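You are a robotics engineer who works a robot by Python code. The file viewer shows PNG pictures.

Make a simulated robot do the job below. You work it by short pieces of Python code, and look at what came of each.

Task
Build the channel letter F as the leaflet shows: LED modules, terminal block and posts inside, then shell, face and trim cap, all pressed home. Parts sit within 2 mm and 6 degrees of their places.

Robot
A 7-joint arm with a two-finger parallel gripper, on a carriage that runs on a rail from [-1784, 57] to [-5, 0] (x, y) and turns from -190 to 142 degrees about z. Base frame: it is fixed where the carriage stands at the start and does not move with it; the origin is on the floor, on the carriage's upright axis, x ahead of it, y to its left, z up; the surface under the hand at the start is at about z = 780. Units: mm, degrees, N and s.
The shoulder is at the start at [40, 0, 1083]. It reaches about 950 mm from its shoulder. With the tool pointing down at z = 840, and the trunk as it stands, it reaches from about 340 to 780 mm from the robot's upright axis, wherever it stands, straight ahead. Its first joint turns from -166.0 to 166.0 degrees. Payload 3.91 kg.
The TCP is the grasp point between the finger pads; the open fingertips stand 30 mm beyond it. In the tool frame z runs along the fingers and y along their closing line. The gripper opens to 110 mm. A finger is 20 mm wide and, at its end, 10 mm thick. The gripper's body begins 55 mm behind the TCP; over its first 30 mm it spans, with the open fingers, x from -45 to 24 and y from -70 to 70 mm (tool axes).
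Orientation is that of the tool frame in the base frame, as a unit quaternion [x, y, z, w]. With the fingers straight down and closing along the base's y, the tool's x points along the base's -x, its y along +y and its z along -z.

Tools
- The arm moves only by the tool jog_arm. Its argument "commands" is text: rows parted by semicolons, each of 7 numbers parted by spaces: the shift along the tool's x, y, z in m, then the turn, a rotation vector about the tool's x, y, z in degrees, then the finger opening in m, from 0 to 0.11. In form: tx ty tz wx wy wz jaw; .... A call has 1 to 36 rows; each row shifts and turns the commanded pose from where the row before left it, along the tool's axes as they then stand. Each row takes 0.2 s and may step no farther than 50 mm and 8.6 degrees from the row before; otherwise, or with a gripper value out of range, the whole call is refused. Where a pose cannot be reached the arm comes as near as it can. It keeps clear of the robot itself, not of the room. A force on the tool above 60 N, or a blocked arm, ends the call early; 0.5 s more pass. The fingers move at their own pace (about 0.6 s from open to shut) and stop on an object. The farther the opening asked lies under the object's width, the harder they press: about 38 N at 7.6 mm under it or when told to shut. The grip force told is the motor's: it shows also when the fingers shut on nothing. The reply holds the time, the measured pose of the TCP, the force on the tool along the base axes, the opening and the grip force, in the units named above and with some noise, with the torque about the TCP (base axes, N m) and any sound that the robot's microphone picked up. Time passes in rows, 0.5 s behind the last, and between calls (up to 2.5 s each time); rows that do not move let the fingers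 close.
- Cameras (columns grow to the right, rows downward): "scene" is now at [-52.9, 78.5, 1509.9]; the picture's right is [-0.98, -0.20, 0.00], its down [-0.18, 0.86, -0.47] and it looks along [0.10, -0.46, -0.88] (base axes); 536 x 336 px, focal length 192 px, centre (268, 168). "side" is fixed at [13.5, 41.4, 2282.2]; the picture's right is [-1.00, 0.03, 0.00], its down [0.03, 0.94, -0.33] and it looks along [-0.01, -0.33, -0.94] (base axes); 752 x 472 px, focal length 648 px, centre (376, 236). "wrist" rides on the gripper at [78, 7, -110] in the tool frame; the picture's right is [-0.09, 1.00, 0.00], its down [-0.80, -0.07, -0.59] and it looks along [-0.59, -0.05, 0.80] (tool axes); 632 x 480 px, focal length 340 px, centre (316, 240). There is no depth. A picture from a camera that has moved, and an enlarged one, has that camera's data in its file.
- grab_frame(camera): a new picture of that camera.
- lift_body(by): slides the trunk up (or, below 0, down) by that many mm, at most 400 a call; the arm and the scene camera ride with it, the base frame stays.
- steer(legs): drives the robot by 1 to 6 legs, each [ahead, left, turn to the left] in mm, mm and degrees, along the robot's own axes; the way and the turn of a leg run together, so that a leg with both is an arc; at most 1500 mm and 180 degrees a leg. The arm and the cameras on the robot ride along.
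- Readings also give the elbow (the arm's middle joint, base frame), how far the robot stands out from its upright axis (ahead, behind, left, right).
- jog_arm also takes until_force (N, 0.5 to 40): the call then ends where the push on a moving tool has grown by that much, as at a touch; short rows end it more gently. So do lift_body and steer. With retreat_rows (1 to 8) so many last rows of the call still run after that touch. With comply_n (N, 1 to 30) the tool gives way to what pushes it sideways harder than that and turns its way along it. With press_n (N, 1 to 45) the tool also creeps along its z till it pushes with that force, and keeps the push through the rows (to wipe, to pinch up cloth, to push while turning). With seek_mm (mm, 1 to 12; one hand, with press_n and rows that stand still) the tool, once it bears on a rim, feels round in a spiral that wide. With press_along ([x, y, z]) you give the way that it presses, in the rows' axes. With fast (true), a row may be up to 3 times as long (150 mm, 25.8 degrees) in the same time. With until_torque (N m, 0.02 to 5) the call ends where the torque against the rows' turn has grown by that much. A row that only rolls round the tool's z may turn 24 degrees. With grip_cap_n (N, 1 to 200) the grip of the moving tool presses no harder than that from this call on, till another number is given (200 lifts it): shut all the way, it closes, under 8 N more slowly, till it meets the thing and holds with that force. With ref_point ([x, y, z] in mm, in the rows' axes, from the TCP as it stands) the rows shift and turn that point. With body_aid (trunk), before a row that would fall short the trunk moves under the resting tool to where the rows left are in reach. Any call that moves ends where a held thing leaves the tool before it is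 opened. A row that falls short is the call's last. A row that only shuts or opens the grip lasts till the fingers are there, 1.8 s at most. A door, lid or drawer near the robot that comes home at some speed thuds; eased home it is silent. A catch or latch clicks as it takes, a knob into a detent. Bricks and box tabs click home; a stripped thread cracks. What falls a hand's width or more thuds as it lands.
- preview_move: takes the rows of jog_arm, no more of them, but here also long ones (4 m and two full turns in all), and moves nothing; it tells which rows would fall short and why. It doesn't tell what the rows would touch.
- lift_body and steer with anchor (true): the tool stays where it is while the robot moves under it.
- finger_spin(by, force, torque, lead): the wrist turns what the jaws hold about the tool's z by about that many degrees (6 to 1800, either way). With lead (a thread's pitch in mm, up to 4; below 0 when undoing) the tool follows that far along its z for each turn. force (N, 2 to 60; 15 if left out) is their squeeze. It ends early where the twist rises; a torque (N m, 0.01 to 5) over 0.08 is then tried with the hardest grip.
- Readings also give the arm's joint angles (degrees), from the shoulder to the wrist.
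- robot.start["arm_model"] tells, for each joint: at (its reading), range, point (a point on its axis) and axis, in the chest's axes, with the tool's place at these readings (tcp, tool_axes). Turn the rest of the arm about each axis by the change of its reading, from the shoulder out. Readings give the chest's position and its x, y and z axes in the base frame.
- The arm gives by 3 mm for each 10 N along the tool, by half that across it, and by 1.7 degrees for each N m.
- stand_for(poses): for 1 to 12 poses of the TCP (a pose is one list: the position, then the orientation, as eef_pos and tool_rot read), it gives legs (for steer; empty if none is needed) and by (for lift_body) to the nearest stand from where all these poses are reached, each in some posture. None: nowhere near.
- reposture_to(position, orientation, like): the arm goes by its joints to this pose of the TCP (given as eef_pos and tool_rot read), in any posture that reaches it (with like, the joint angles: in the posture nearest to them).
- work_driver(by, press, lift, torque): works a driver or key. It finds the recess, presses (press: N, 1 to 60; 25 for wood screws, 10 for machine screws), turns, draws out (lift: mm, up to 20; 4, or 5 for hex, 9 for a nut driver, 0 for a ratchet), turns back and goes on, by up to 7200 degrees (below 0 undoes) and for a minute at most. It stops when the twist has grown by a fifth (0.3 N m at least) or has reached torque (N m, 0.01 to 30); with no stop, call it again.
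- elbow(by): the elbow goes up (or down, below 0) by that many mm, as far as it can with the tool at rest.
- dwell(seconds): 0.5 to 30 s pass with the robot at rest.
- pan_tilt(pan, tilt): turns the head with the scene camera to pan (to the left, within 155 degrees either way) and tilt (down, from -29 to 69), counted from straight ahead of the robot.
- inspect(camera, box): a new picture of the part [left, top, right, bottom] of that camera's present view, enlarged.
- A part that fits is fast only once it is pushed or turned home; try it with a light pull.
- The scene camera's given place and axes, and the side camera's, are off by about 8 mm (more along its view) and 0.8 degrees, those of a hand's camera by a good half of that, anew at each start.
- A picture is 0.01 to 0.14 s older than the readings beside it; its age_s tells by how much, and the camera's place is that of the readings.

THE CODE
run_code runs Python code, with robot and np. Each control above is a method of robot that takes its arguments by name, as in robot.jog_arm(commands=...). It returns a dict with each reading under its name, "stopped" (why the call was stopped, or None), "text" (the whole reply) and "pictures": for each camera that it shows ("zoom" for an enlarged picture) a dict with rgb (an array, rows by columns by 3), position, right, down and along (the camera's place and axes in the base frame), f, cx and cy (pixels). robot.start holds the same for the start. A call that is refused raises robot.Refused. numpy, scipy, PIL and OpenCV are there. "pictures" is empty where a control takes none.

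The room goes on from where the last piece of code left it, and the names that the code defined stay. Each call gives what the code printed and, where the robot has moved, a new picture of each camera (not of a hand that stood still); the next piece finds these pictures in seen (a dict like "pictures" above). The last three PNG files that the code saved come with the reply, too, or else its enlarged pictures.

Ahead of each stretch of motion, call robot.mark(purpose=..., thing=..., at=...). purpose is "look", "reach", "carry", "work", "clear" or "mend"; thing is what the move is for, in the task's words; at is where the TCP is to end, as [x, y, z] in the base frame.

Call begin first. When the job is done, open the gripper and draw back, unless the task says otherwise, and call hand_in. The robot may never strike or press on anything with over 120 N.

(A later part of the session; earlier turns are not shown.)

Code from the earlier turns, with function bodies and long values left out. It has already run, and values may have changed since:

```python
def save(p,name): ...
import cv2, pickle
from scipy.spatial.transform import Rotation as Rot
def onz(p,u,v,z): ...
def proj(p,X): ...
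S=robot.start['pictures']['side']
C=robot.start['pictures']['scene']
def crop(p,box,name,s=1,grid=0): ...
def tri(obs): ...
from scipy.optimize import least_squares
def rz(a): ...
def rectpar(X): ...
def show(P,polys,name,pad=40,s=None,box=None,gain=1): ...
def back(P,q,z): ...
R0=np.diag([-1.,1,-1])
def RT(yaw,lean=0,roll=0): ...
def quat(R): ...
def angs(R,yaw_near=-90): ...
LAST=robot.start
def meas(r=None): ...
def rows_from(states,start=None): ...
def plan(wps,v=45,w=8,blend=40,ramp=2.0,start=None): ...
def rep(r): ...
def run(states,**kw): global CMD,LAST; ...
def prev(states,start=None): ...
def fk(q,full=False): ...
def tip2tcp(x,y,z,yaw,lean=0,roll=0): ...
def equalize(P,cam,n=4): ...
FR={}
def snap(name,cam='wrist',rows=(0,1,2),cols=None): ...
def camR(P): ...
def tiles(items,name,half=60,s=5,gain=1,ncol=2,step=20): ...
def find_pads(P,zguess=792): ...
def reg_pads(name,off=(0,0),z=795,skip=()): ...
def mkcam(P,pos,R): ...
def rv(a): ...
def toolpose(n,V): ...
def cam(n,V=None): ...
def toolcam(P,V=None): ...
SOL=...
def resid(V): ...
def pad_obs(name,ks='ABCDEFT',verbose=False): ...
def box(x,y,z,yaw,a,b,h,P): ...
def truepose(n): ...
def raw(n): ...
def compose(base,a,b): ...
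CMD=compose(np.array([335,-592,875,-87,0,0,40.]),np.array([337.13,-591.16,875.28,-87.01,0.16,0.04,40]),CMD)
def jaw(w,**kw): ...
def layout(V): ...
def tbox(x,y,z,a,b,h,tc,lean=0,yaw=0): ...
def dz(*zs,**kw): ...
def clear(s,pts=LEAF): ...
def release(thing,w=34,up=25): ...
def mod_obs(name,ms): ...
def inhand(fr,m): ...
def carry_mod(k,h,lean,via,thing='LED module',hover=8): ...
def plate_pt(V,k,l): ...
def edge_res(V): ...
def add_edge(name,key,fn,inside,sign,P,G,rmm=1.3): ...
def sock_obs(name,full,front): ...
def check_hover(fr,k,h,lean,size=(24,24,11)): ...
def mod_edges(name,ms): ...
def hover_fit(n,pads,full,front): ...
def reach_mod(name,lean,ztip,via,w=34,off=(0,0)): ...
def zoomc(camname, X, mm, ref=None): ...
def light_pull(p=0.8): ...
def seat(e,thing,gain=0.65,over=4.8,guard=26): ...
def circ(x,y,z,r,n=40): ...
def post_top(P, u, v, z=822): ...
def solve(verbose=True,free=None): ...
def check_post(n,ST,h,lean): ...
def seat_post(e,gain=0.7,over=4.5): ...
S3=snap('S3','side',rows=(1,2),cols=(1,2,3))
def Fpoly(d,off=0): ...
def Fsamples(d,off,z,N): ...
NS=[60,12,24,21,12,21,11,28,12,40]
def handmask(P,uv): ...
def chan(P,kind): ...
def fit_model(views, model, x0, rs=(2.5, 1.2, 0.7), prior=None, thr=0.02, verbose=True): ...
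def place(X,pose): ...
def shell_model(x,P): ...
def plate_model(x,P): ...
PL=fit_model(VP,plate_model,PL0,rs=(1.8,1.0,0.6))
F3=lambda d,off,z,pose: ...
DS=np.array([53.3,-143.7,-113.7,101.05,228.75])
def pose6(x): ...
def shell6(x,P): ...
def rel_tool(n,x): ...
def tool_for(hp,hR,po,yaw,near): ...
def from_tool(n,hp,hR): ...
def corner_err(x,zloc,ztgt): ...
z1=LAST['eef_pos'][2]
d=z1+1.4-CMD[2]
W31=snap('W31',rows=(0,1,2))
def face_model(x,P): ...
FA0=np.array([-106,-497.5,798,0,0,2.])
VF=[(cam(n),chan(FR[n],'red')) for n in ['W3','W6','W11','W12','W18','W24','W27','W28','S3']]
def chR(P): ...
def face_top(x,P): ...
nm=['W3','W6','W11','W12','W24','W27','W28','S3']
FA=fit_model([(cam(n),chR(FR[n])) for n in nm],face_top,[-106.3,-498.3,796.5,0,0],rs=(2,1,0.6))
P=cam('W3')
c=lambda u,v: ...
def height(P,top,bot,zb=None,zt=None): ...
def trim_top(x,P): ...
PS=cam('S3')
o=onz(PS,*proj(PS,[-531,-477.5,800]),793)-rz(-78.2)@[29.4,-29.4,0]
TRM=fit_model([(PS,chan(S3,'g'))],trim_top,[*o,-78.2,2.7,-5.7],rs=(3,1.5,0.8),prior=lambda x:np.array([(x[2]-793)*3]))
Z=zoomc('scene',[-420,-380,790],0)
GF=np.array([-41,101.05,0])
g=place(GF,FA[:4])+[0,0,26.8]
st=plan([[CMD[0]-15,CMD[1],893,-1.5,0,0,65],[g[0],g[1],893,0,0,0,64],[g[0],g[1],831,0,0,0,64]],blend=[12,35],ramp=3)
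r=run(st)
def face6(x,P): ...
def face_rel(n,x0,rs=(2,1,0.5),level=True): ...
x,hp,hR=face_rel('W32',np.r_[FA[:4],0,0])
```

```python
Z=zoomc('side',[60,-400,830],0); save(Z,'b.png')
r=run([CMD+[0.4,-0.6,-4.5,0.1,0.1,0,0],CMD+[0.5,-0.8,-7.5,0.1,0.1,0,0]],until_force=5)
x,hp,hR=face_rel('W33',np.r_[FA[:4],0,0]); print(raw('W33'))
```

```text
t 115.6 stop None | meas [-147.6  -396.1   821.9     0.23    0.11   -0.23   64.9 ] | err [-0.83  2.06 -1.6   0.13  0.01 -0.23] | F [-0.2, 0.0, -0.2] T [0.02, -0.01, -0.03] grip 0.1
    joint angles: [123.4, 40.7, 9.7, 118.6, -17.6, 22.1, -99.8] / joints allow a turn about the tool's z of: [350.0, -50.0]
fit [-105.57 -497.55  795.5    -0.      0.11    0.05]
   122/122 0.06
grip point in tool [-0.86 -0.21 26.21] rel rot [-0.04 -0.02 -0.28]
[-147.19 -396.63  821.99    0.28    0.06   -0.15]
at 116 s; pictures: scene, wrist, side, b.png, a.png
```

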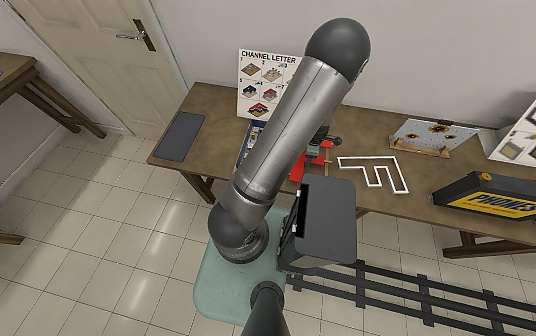

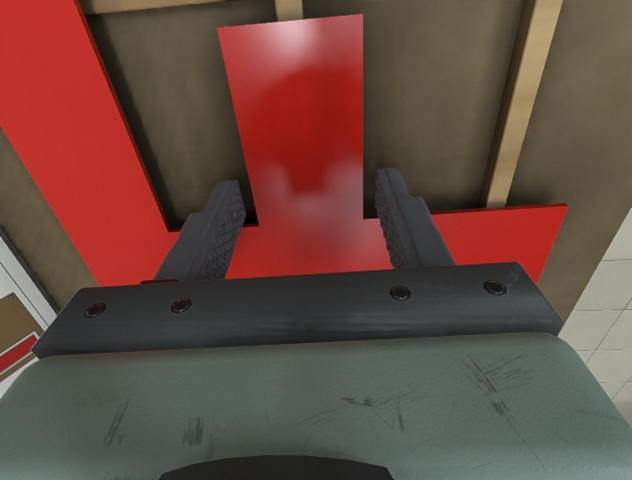

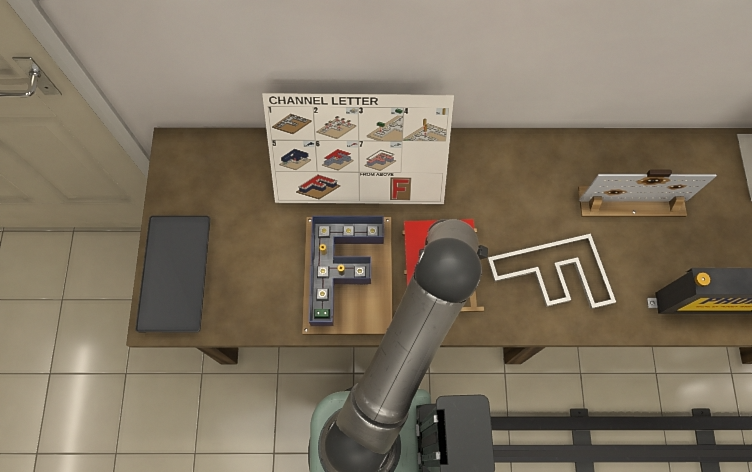

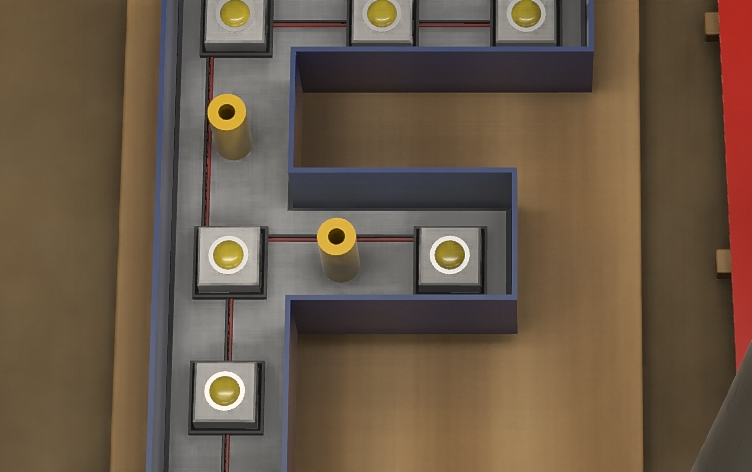

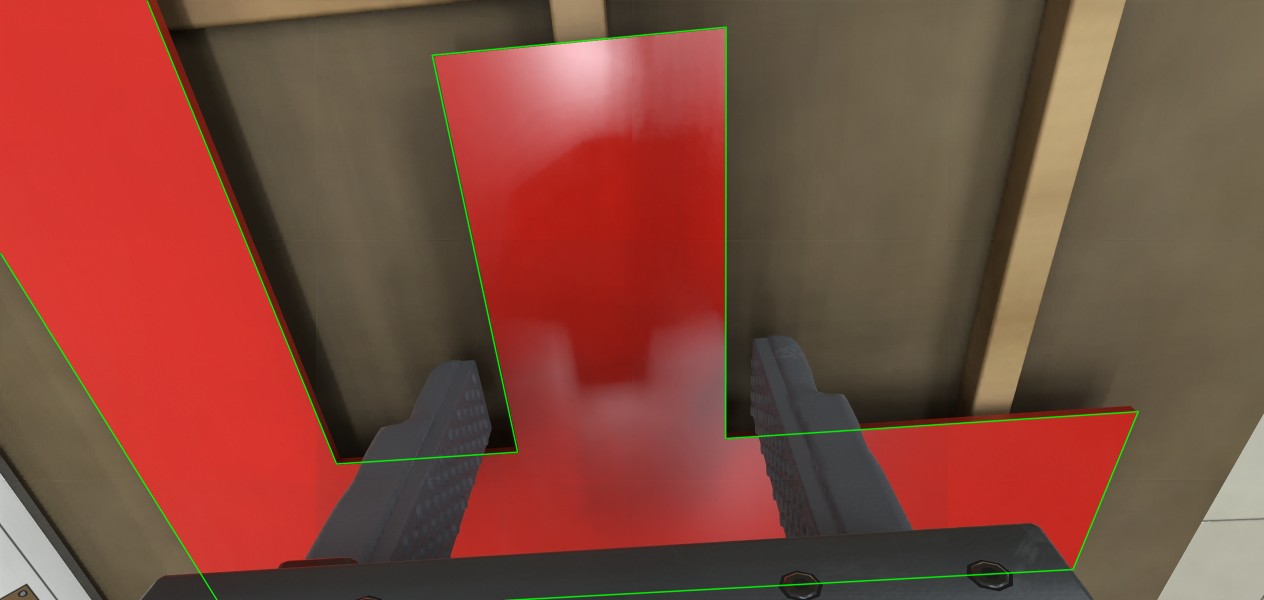

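```python
S4=snap('S4','side',rows=(1,2),cols=(1,2))
gl=hp+hR@GF; gl[1]=0
goal=place(GF,np.r_[PL[:2],845,PL[3]])-RT(PL[3])@gl; print(goal)
r=jaw(0); assert 49<r['opening']<55
robot.mark(purpose='carry',thing='face',at=list(goal))
st=plan([[CMD[0],CMD[1],902,CMD[3],0,0,0],[goal[0],goal[1]-0.8,902,PL[3],0,0,0],[goal[0],goal[1]-0.8,goal[2]+12,PL[3],0,0,0]],blend=[25,20],v=32,ramp=3)
r=run(st)
x,hp,hR=face_rel('W34',np.r_[PL[:2],856.5,PL[3],0,0],rs=(3,1.5,0.8,0.5),level=False)
```

```text
[  76.89 -398.02  871.21]
t 116.6 stop None | meas [-147.3  -396.3   821.8     0.23    0.11   -0.23   52.2 ] | err [-0.53  1.86 -1.7   0.13  0.01 -0.23] | F [0.9, -0.9, -0.7] T [-0.08, -0.08, -0.03] grip 37.7
    mean force: [-0.19, -0.2, 0.21] / joint angles: [123.4, 40.7, 9.7, 118.6, -17.6, 22.1, -99.8] / joints allow a turn about the tool's z of: [350.0, -50.0]
t 119.9 stop None | meas [  77.1  -397.4   881.7    -1.95    0.     -0.11   52.2 ] | err [ 0.21  1.42 -1.51 -0.18  0.   -0.11] | F [0.0, -0.9, -1.2] T [0.03, 0.03, 0.04] grip 38.2
    joint angles: [94.6, 29.2, 11.6, 126.7, -13.5, 25.3, -70.3] / joints allow a turn about the tool's z of: [310.0, -140.0]
fit [ 116.44 -499.04  856.21   -1.45   -0.29   -0.38]
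   92/112 0.15
grip point in tool [-0.39  0.29 26.66] rel rot [-0.41 -0.39  0.29]
at 120 s; pictures: scene, wrist, side, a.png
```

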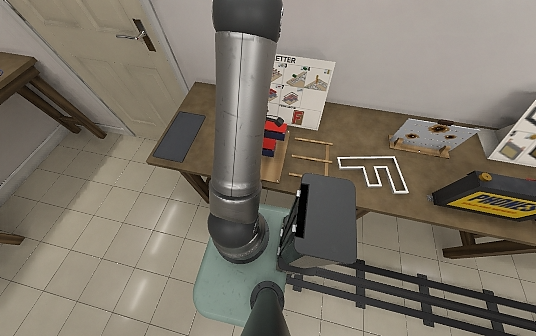

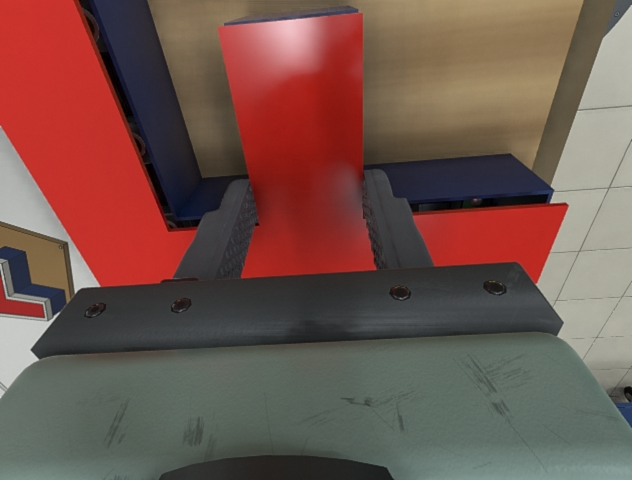

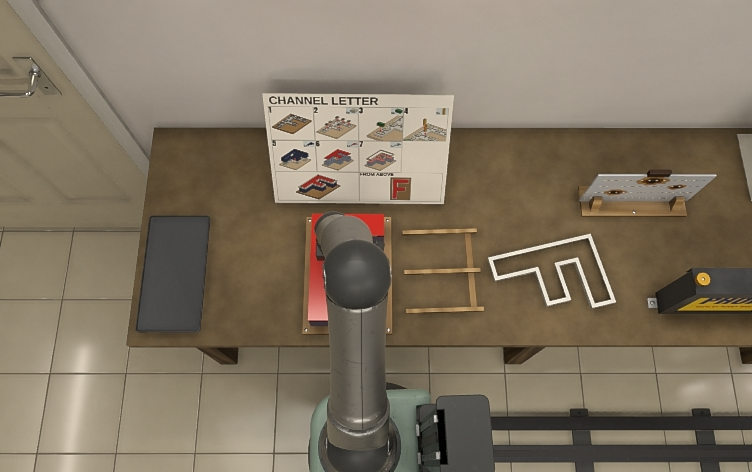

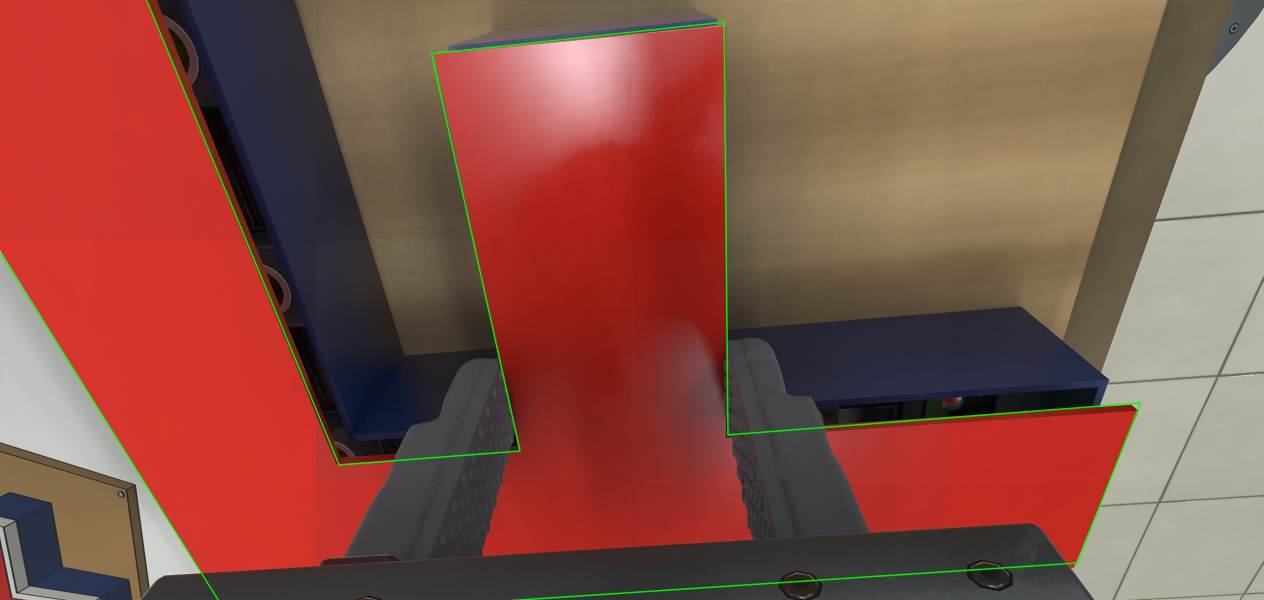

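```python
P=cam('W34')
hR0=R0@rv([-0.04,-0.02,0]); x0=from_tool('W34',gl-hR0@GF,hR0)
x=fit_model([(P,chR(FR['W34']))],face6,x0,rs=(0.6,0.5)); hp,hR=rel_tool('W34',x); print(hp+hR@GF,Rot.from_matrix(R0@hR).as_rotvec(degrees=True))
SHP=np.r_[PL[:2],842,PL[3],0,0]
def facing_mask(P):
    X,N,T,I=Fsamples(DS,0,0,NS); return ((P['position']-place(X,SHP[:4]))*(N@rz(SHP[3]).T)).sum(1)>2
def shell_seen(x,P):
    p,R=pose6(x); f=facing_mask(P).astype(float)
    if P['part']=='bottom':
        X,N,T,I=Fsamples(DS,0,-50,NS); return X@R.T+p,N@R.T,T@R.T,-f
    X,N,T,sg=shell6(x,P); return X,N,T,sg*np.r_[f,f]
xs=fit_model([(dict(P,part='bottom'),chan(P,'blue')),(dict(P,part='top'),chan(P,'b'))],shell_seen,SHP,rs=(1.2,0.7,0.5),prior=lambda x:np.r_[x[4:]/0.1,(x[2]-842)/0.6],thr=0.012)
def rel_err(x,xs,dz_):
    p,R=pose6(x); ps,Rs=pose6(xs); K=np.array([[0,0,0],[-140,0,0],[-110,101,0],[0,225,0],[GF[0],GF[1],0.]]); E=K@R.T+p-((K+[0,0,dz_])@Rs.T+ps); print(E,'rot',x[3:]-xs[3:]); return E
E=rel_err(x,xs,3); print(truepose('W34')-CMD,raw('W34'))
def pl6(x,off=0,z=0): p,R=pose6(x); return np.c_[Fpoly(DS,off),np.full(10,z)]@R.T+p
show(P,[proj(P,pl6(x)),proj(P,pl6(xs)),proj(P,pl6(xs,0,-50))],'a.png',box=[0,0,2528,1200],s=0.55,gain=1.3)
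S5=snap('S5','side',rows=(1,2),cols=(1,2)); xside=fit_model([(cam('S5'),chR(S5))],face6,x,rs=(2,1),prior=lambda y:np.r_[(y[2]-(x[2]-xs[2]+842))/0.05,(y[4:]-x[4:])/0.02]); rel_err(xside,SHP,3)
```

```text
fit [ 115.52 -499.92  855.57   -2.03    0.15    0.03]
   95/111 0.04
[-0.5  -0.21 26.23] [ 0.02  0.03 -0.28]
fit [ 115.6  -499.36  842.63   -1.74   -0.18   -0.19]
   63/64 0.03 | 63/67 0.05
[[-0.07 -0.57  9.94]
 [-0.05  0.12 10.49]
 [ 0.44 -0.04 10.96]
 [ 1.03 -0.6  11.23]
 [ 0.43 -0.38 10.68]] rot [-0.28  0.33  0.23]
[ 0.73  1.5  -1.12  0.03  0.01 -0.12  0.  ] [  78.14 -397.24  882.48   -1.74    0.01   -0.12]
fit [ 115.2  -500.68  854.93   -2.14   -0.7     0.03]
   113/122 0.03
[[-0.41 -0.36  9.93]
 [-0.38  0.56 10.01]
 [ 0.28  0.33  8.75]
 [ 1.06 -0.43  7.17]
 [ 0.26 -0.12  8.72]] rot [-0.37 -0.7   0.03]
at 120 s; pictures: a.png
```

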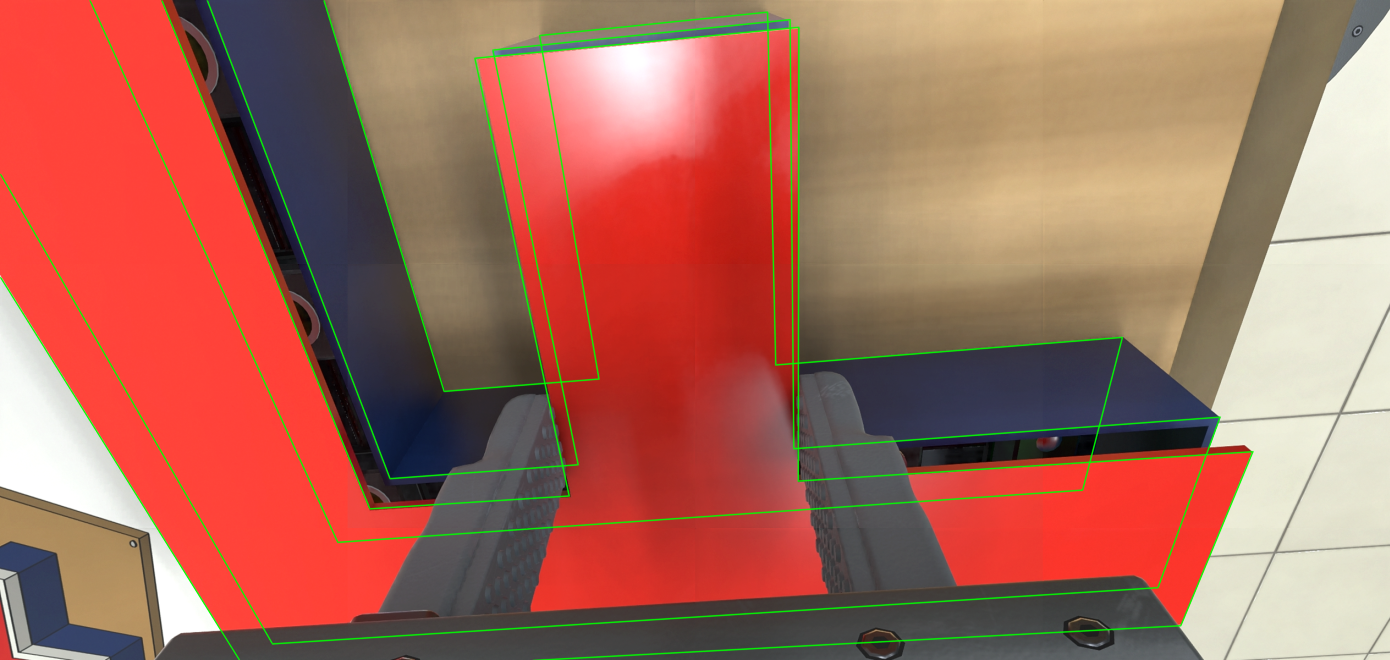

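```python
t=CMD+[0,0.4,0,0.22,0,0,0]; zs=872.0
robot.mark(purpose='carry',thing='face',at=[t[0],t[1],zs])
r=run([np.r_[t[:2],zs+z,t[3:]] for z in (8,5.5,3.8,2.2,0.6,-1.5,-4)],until_force=10)
if r['stopped']: CMD[2]=r['eef_pos'][2]
def face_vs_shell(n):
    global x,xs,hp,hR
    snap(n,rows=(0,1,2)); SOL['f'+n]=np.zeros(6); P=cam(n)
    x=fit_model([(P,chR(FR[n]))],face6,from_tool(n,hp,hR),rs=(0.8,0.5)); hp,hR=rel_tool(n,x); print('in hand',hp+hR@GF,Rot.from_matrix(R0@hR).as_rotvec(degrees=True))
    xs=fit_model([(dict(P,part='bottom'),chan(P,'blue'))],shell_seen,SHP,rs=(1.5,0.8,0.5),prior=lambda x:np.r_[x[4:]/0.1,(x[2]-842)/0.6],thr=0.012)
    show(P,[proj(P,pl6(xs,0,-50))],'a.png',box=[0,0,2528,1200],s=0.55,gain=1.3)
    return rel_err(x,xs,3)
E=face_vs_shell('W35')
```

```text
t 122.0 stop stopped in row 7: the force on the tool changed by as much as was asked; the commanded pose now lies on the row's line, as far along as the tool got | meas [  77.6  -397.4   873.     -1.83    0.     -0.11   52.2 ] | err [ 0.71  1.02  5.   -0.28  0.   -0.11] | F [-1.0, -0.9, 0.2] T [0.03, -0.03, 0.02] grip 37.8
    joint angles: [94.0, 30.6, 10.9, 126.7, -14.0, 23.9, -69.9] / joints allow a turn about the tool's z of: [310.0, -140.0] / stopped in row 7: the force on the tool changed by as much as was asked; the commanded pose now lies on the row's line, as far along as the tool got
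fit [ 116.   -500.42  845.82   -2.02    0.1     0.09]
   96/111 0.04
in hand [-0.51 -0.2  26.23] [ 0.02  0.02 -0.28]
fit [ 116.27 -499.8   842.34   -1.74   -0.03   -0.05]
   57/57 0.02
[[-0.28 -0.62  0.48]
 [-0.25  0.06  0.8 ]
 [ 0.23 -0.11  0.97]
 [ 0.82 -0.66  1.  ]
 [ 0.22 -0.44  0.81]] rot [-0.28  0.13  0.13]
at 122 s; pictures: scene, wrist, side, a.png
```

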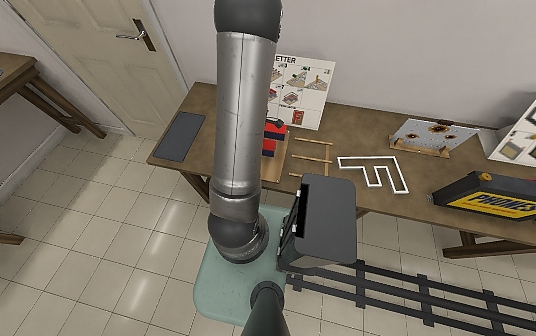

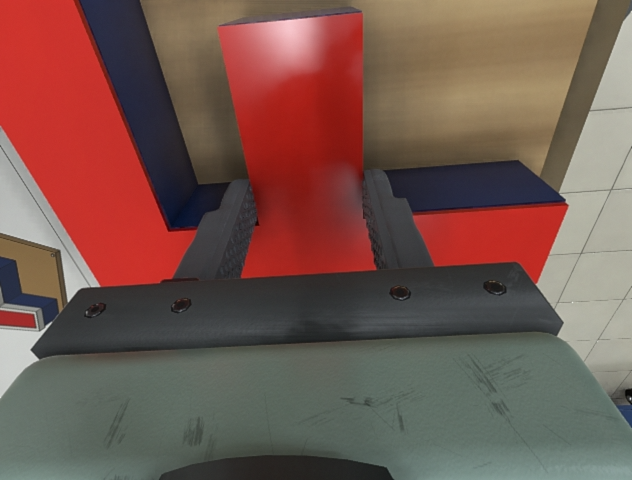

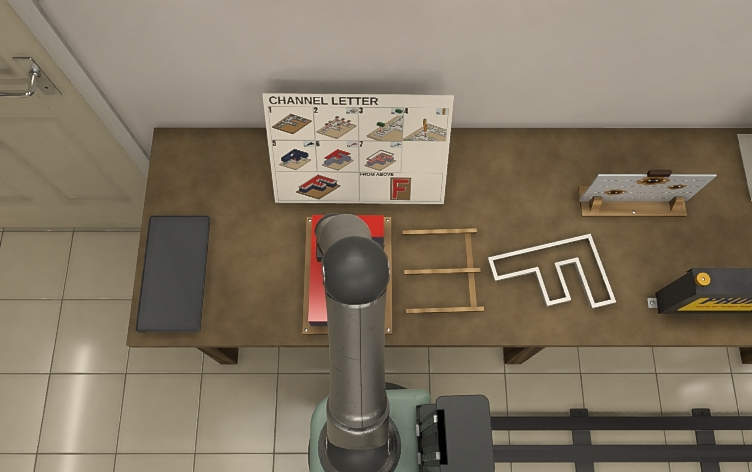

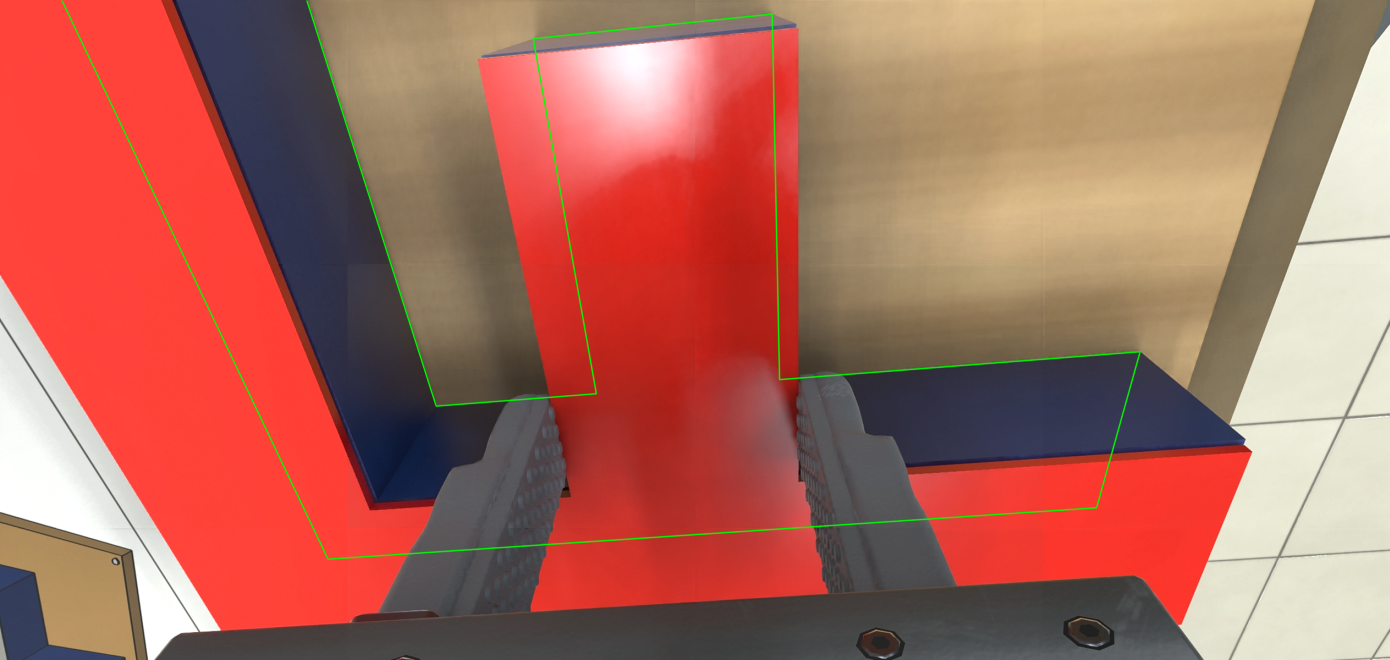

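```python
CMD[2]=872.6
robot.mark(purpose='clear',thing='face',at=[CMD[0],CMD[1],881])
s=CMD.copy(); s[6]=59
r=run([s,s+[0,0,5,0,0,0,0],s+[0,0,8.5,0,0,0,0]])
assert r['eef_pos'][2]>878
robot.mark(purpose='work',thing='face',at=[CMD[0],CMD[1],875])
s=CMD.copy(); s[6]=24
r=run([s]+[np.r_[s[:2],z,s[3:]] for z in (878,875.5,873,870.5,868.5)],until_force=28)
def face_on_shell(n):
    global x,xs
    snap(n,rows=(0,1,2)); SOL['f'+n]=np.zeros(6); P=cam(n)
    xs=fit_model([(dict(P,part='bottom'),chan(P,'blue'))],shell_seen,SHP,rs=(1.5,0.8,0.5),prior=lambda x:np.r_[x[4:]/0.1,(x[2]-842)/0.6],thr=0.012)
    x=fit_model([(P,chR(FR[n]))],face6,xs+[0,0,3,0,0,0],rs=(0.8,0.5))
    return rel_err(x,xs,3)
E=face_on_shell('W36'); crop(FR['W36'],[0,0,2528,1200],'a.png',0.55)
```

```text
t 122.9 stop None | meas [  77.7  -396.6   880.8    -1.83    0.     -0.11   59.2 ] | err [ 0.81  1.82 -0.3  -0.28  0.   -0.11] | F [0.1, 0.0, -0.2] T [-0.02, 0.01, 0.02] grip 0.0
    joint angles: [94.5, 29.4, 11.4, 126.7, -13.6, 25.0, -70.3] / joints allow a turn about the tool's z of: [310.0, -140.0]
t 124.6 stop None | meas [  76.6  -397.6   875.     -1.83    0.     -0.11   24.1 ] | err [-0.29  0.82  6.5  -0.28  0.   -0.11] | F [-0.8, 5.0, 21.9] T [0.07, -0.03, 0.01] grip 0.0
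    joint angles: [94.3, 30.3, 11.1, 126.7, -13.9, 24.2, -70.2] / joints allow a turn about the tool's z of: [320.0, -140.0]
fit [ 116.12 -500.38  842.02   -1.7    -0.02   -0.02]
   66/66 0.02
fit [ 115.99 -500.89  844.5    -1.88    0.11    0.12]
   115/127 0.05
[[-0.12 -0.51 -0.53]
 [-0.11 -0.07 -0.19]
 [ 0.21 -0.18 -0.04]
 [ 0.58 -0.53 -0.03]
 [ 0.2  -0.39 -0.2 ]] rot [-0.18  0.13  0.14]
at 125 s; pictures: scene, wrist, side, a.png
```

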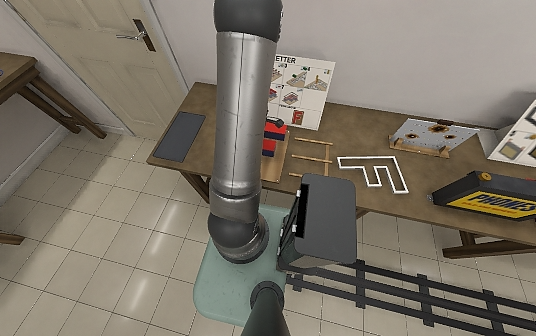

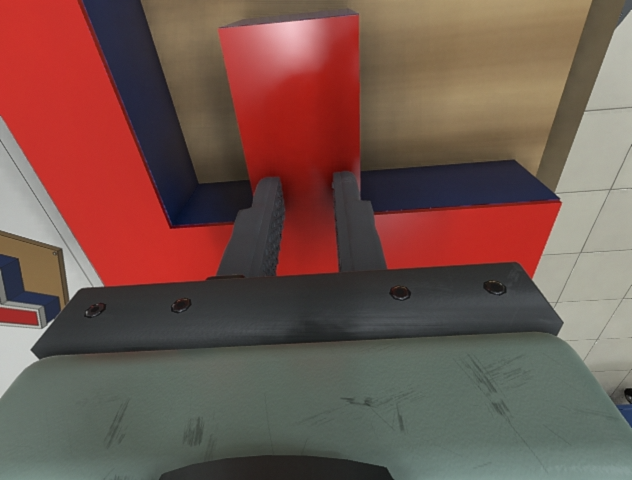

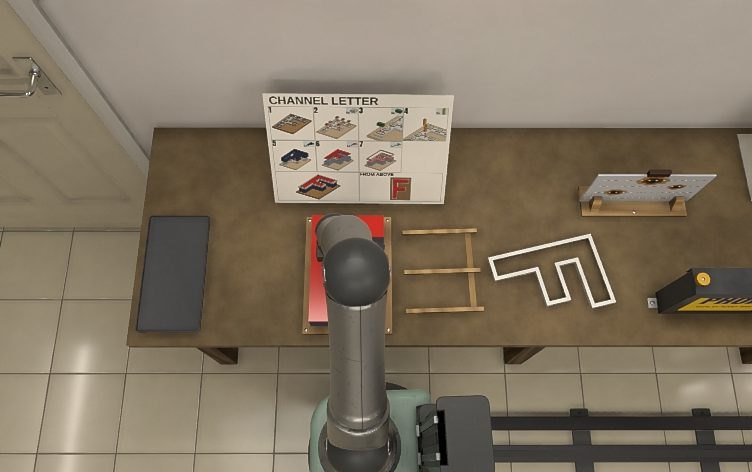

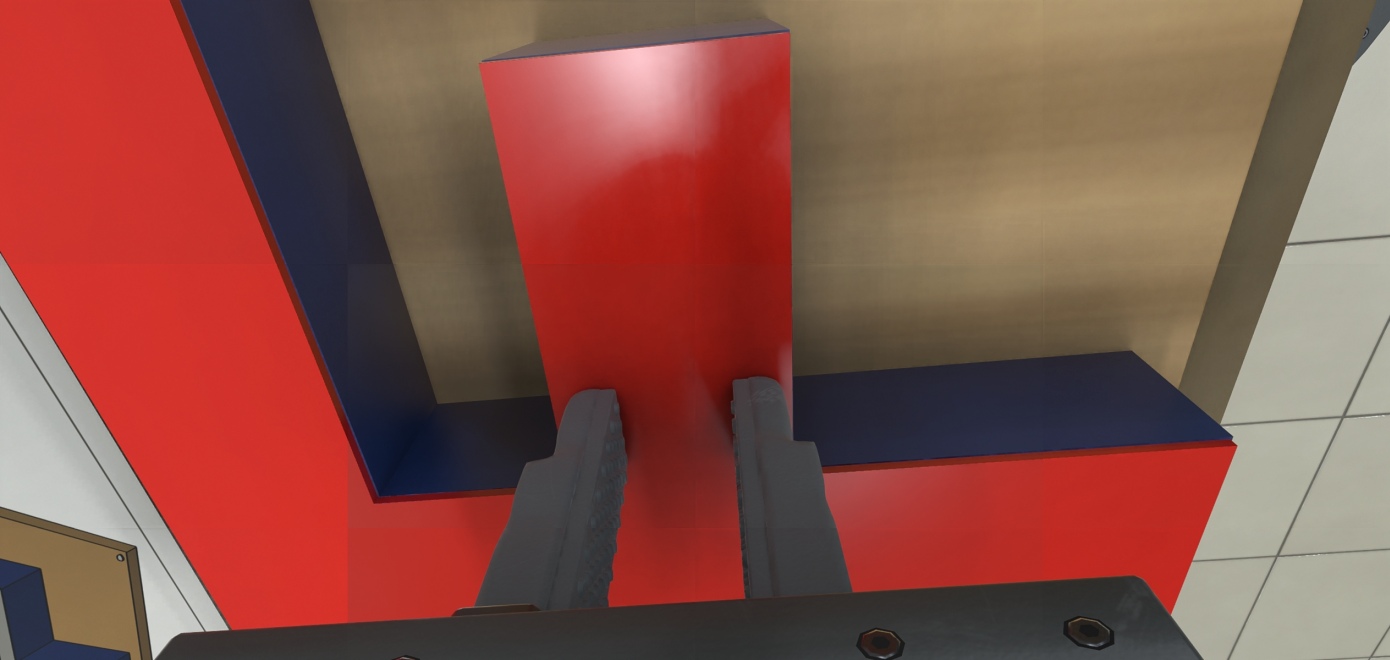

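```python
GT=np.array([-44,101.05,0]); g=place(GT,TRM[:4]); g[2]=815; print(g)
st=plan([[CMD[0],CMD[1],900,CMD[3],0,0,30],[g[0],g[1],890,TRM[3],0,0,70],[*g,TRM[3],0,0,70]],blend=[14,38],ramp=3)
print(st); r=prev(st)
print(robot.stand_for(poses=[[*g,*quat(RT(TRM[3]))]])['text'])
# own check of the arm's links on the way
def ik(s,q0):
    tgt=np.array(s[:3])-LAST['chest position']; Rt=RT(*s[3:6])
    def f(q):
        p,R=fk(q); return np.r_[p-tgt,Rot.from_matrix(Rt.T@R).as_rotvec(degrees=True)*3,(q-q0)*0.02]
    return least_squares(f,q0).x
q=np.array(LAST['joint angles'],float)
for s in st: q=ik(s,q)
print(q,[p+LAST['chest position'] for p in fk(q,True)[2]])
```

```text
[-420.43 -381.04  815.  ]
[[  76.89 -398.42  880.14   -1.55    0.      0.     26.22]
 [  65.17 -398.01  899.66   -3.36    0.      0.     30.92]
 [  24.46 -396.59  898.95   -9.63    0.      0.     34.22]
 [ -19.16 -395.07  898.07  -16.35    0.      0.     37.72]
 [ -62.77 -393.54  897.19  -23.07    0.      0.     41.23]
 [-106.39 -392.02  896.31  -29.79    0.      0.     44.74]
 [-150.   -390.49  895.44  -36.51    0.      0.     48.25]
 [-193.62 -388.97  894.56  -43.24    0.      0.     51.76]
 [-237.23 -387.44  893.68  -49.96    0.      0.     55.27]
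 [-280.85 -385.92  892.81  -56.68    0.      0.     58.77]
 [-324.46 -384.4   891.93  -63.4     0.      0.     62.28]
 [-368.08 -382.87  891.05  -70.12    0.      0.     65.79]
 [-409.7  -381.42  881.97  -76.53    0.      0.     69.14]
 [-420.43 -381.04  847.01  -78.19    0.      0.     70.  ]
 [-420.43 -381.04  823.73  -78.19    0.      0.     70.  ]
 [-420.43 -381.04  815.    -78.19    0.      0.     70.  ]]
every row is in reach
legs: [[-35.9, 1.1, 0.0]]
by: 0.0
[137.    55.41  -5.12  83.88   6.44  40.99 -66.6 ] [array([ 39.9,   0.4, 922.4]), array([  39.9,    0.4, 1082.4]), array([ -28.7 ,  -63.61, 1147.11]), array([-206.84, -225.03, 1267.19]), array([-289.26, -288.45, 1204.8 ]), array([-420.44, -380.98, 1020.  ]), array([-420.44, -380.97,  950.  ])]
at 125 s; pictures: scene, wrist, side
```

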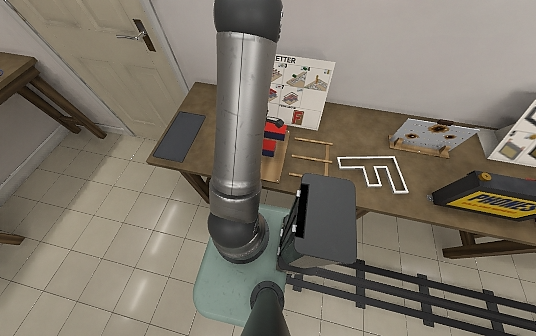

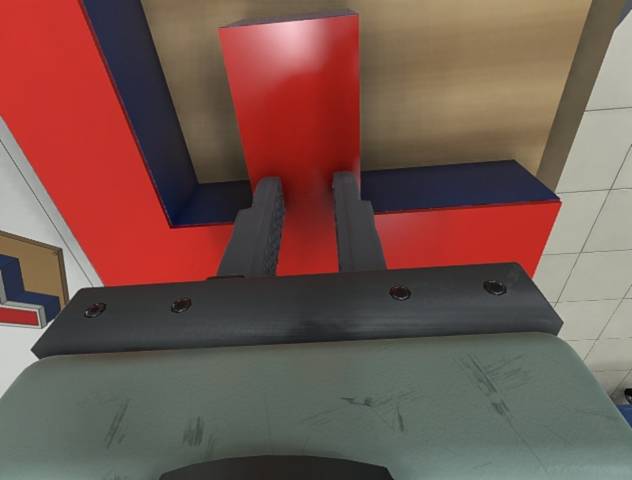

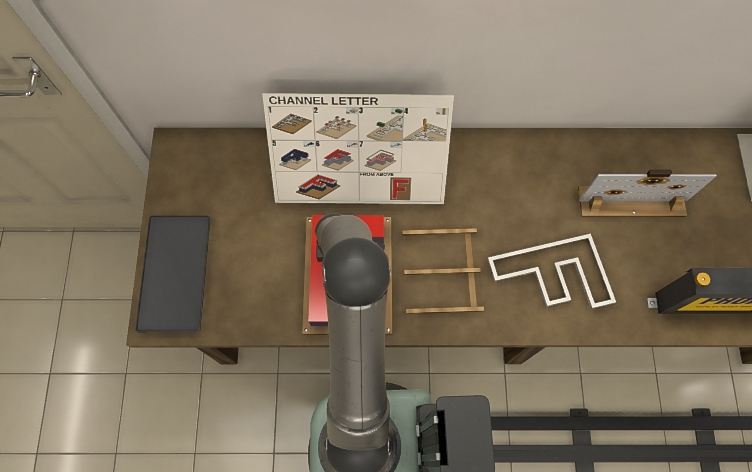

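```python
print('box corner',tri([(S,490,396),(C,356,181)]))
robot.mark(purpose='reach',thing='trim cap',at=list(g))
st=plan([[CMD[0],CMD[1],902,CMD[3],0,0,24],[g[0],g[1],890,TRM[3],0,0,71],[*g,TRM[3],0,0,71]],blend=[14,36],ramp=3.3)
r=run(st)
TO,TI=2.8,-6.0
def trim6(x,P):
    p,R=pose6(x); o,i=(x[6],x[7]) if len(x)>6 else (TO,TI); a=Fsamples(DS,o,0,NS); b=Fsamples(DS,i,0,NS)
    return np.vstack([a[0],b[0]])@R.T+p,np.vstack([a[1],b[1]])@R.T,np.vstack([a[2],b[2]])@R.T,np.r_[-np.ones(len(a[0])),np.ones(len(b[0]))]
W37=snap('W37',rows=(0,1,2)); SOL['fW37']=np.zeros(6); P=cam('W37')
def chL(P): return cv2.GaussianBlur(P['rgb'][...,1:].astype(np.float32).mean(2),(0,0),0.9)/100
x=fit_model([(P,chL(W37))],trim6,np.r_[TRM[:4],0,0,2.8,-6],rs=(2.5,1.2,0.6),prior=lambda x:x[4:6]/0.1)
hp,hR=rel_tool('W37',x); print('in hand',hp+hR@GT,Rot.from_matrix(R0@hR).as_rotvec(degrees=True))
show(P,[proj(P,pl6(x,x[6])),proj(P,pl6(x,x[7])),proj(P,pl6(x,x[6],-14))],'a.png',box=[0,0,2528,1200],s=0.55)
S6=snap('S6','side',rows=(1,2),cols=(1,2)); xf=fit_model([(cam('S6'),chR(S6))],face_top,[*PL[:2],845,PL[3],0],rs=(2,1),prior=lambda y:np.r_[(y[2]-845)/0.5]); print(xf[:4]-PL[:4])
```

```text
box corner [-158.    -53.34 1262.57]
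t 128.4 stop None | meas [-420.5  -377.    813.7   -78.23    0.25    0.06   70.1 ] | err [-0.07  4.04 -1.3  -0.04  0.25  0.06] | F [1.0, 0.1, -0.4] T [0.0, 0.0, 0.0] grip 0.2
    joint angles: [131.5, 56.3, -13.8, 84.4, 17.3, 41.4, -74.2] / joints allow a turn about the tool's z of: [270.0, 0.0]
fit [-510.46 -442.74  793.96  -78.17   -0.02   -0.05    2.72   -5.7 ]
   238/238 0.01
in hand [-1.95 -0.56 19.53] [ 0.03 -0.11 -0.08]
fit [ 115.54 -500.59  844.54   -1.9    -0.02]
   241/241 0.08
[-0.07 -0.28 47.08 -0.13]
at 128 s; pictures: scene, wrist, side, a.png
```

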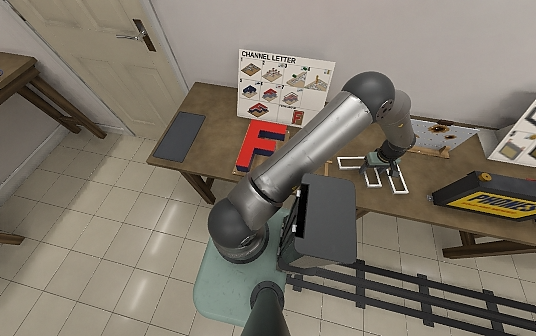

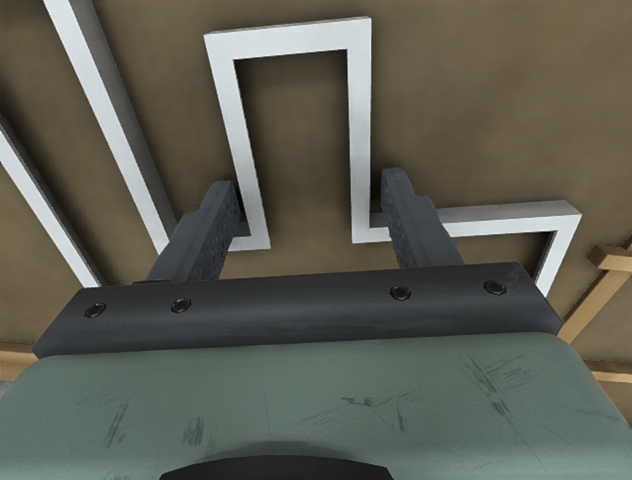

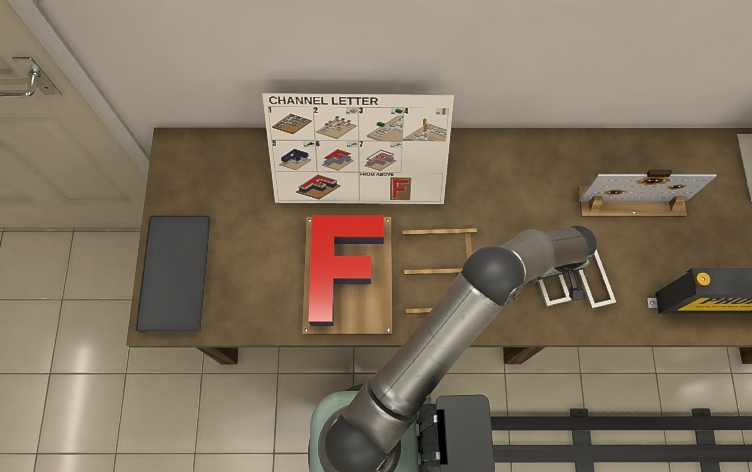

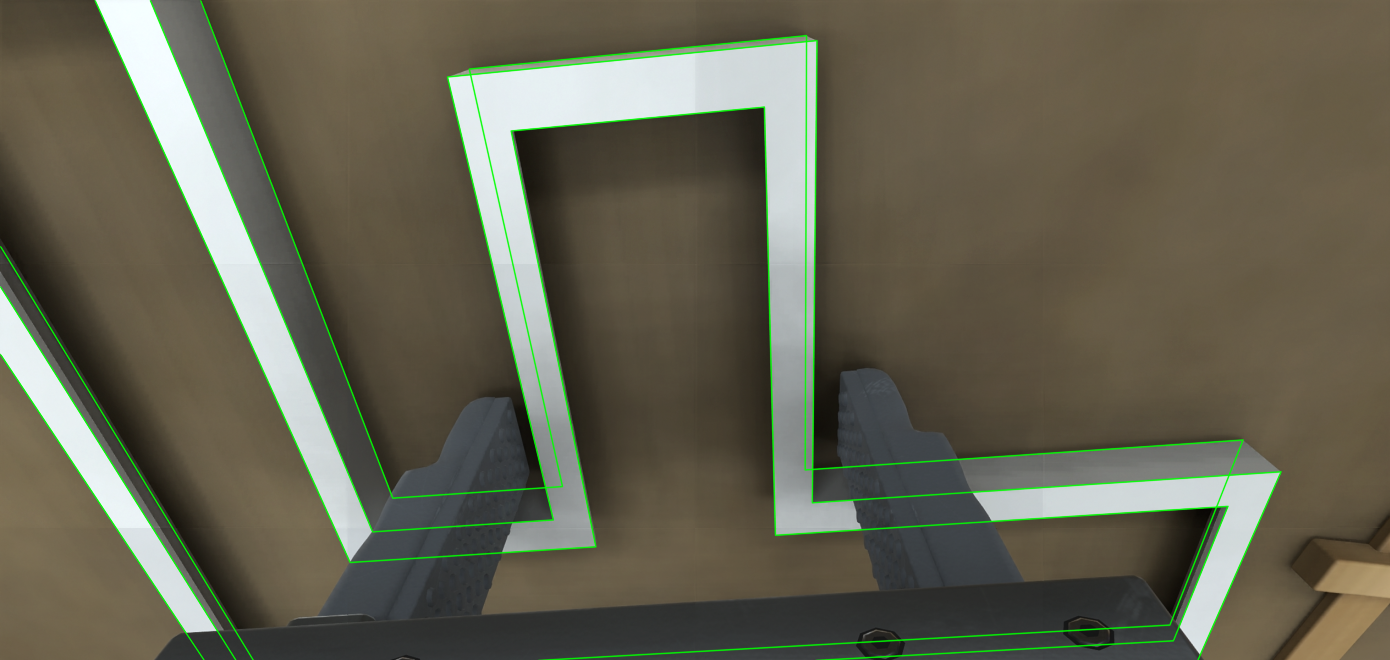

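```python
TO,TI=2.72,-5.7; x=x[:6]
gl=hp+hR@GT; gl[1]=-0.15
goal=place(GT,np.r_[PL[:2],847,PL[3]])-RT(PL[3])@gl; print(goal)
c0=CMD.copy(); c0[6]=0
st=plan([[CMD[0],CMD[1],880,CMD[3],0,0,0],[-220,-392,910,-47,0,0,0],[goal[0],goal[1]-0.7,910,PL[3],0,0,0],[goal[0]-0.3,goal[1]-0.7,goal[2]+20,PL[3]+0.1,0,0,0]],blend=[35,60,18],v=42,ramp=3,start=c0)
r=prev(st,c0); assert 'every row' in r['text']
r=jaw(0); assert 55<r['opening']<60
robot.mark(purpose='carry',thing='trim cap',at=list(goal)); r=run(st)
hR=R0@rv([0,-0.1,0]); hp=gl-hR@GT
def trim_vs_shell(n,held=True,rs=(1.5,0.8,0.5)):
    global x,xs,hp,hR
    snap(n,rows=(0,1,2)); SOL['f'+n]=np.zeros(6); P=cam(n)
    xs=fit_model([(dict(P,part='bottom'),chan(P,'blue'))],shell_seen,SHP,rs=(1.5,0.8,0.5),prior=lambda x:np.r_[x[4:]/0.1,(x[2]-842)/0.6],thr=0.012)
    x=fit_model([(P,chL(FR[n]))],trim6,from_tool(n,hp,hR) if held else xs+[0,0,5,0,0,0],rs=rs)
    if held: hp,hR=rel_tool(n,x); print('in hand',hp+hR@GT,Rot.from_matrix(R0@hR).as_rotvec(degrees=True))
    show(P,[proj(P,pl6(xs,0,-50)),proj(P,pl6(x,TO))],'a.png',box=[0,0,2528,1200],s=0.55)
    print(truepose(n)-CMD)
    return rel_err(x,xs,5)
E=trim_vs_shell('W38')
```

```text
[  72.81 -397.75  866.53]
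every row is in reach
t 129.4 stop None | meas [-420.6  -376.9   813.6   -78.23    0.25    0.06   57.5 ] | err [-0.17  4.14 -1.4  -0.04  0.25  0.06] | F [-1.1, -0.1, -0.8] T [0.02, -0.01, -0.02] grip 37.7
    mean force: [0.04, 0.0, 0.14] / joint angles: [131.5, 56.3, -13.8, 84.4, 17.3, 41.4, -74.2] / joints allow a turn about the tool's z of: [270.0, 0.0]
t 133.2 stop None | meas [  73.1  -397.7   885.5    -1.72    0.12   -0.23   57.5 ] | err [ 0.59  0.75 -1.03 -0.05  0.12 -0.23] | F [0.3, 0.1, -0.8] T [0.01, 0.02, -0.03] grip 37.9
    joint angles: [87.3, 28.2, 2.5, 126.7, -3.0, 25.3, -80.7] / joints allow a turn about the tool's z of: [320.0, -140.0]
fit [ 115.75 -499.73  841.78   -1.71    0.      0.01]
   56/56 0.02
fit [ 116.35 -499.72  865.99   -1.72    0.25   -0.  ]
   214/224 0.01
in hand [-1.91  0.   19.43] [ 0.04 -0.12 -0.09]
[ 1.02  1.04 -0.67  0.04  0.12 -0.21  0.  ]
[[ 0.6   0.01 19.2 ]
 [ 0.6   0.03 19.18]
 [ 0.61  0.02 19.62]
 [ 0.63  0.01 20.17]
 [ 0.61  0.02 19.63]] rot [-0.01  0.25 -0.01]
at 133 s; pictures: scene, wrist, side, a.png
```

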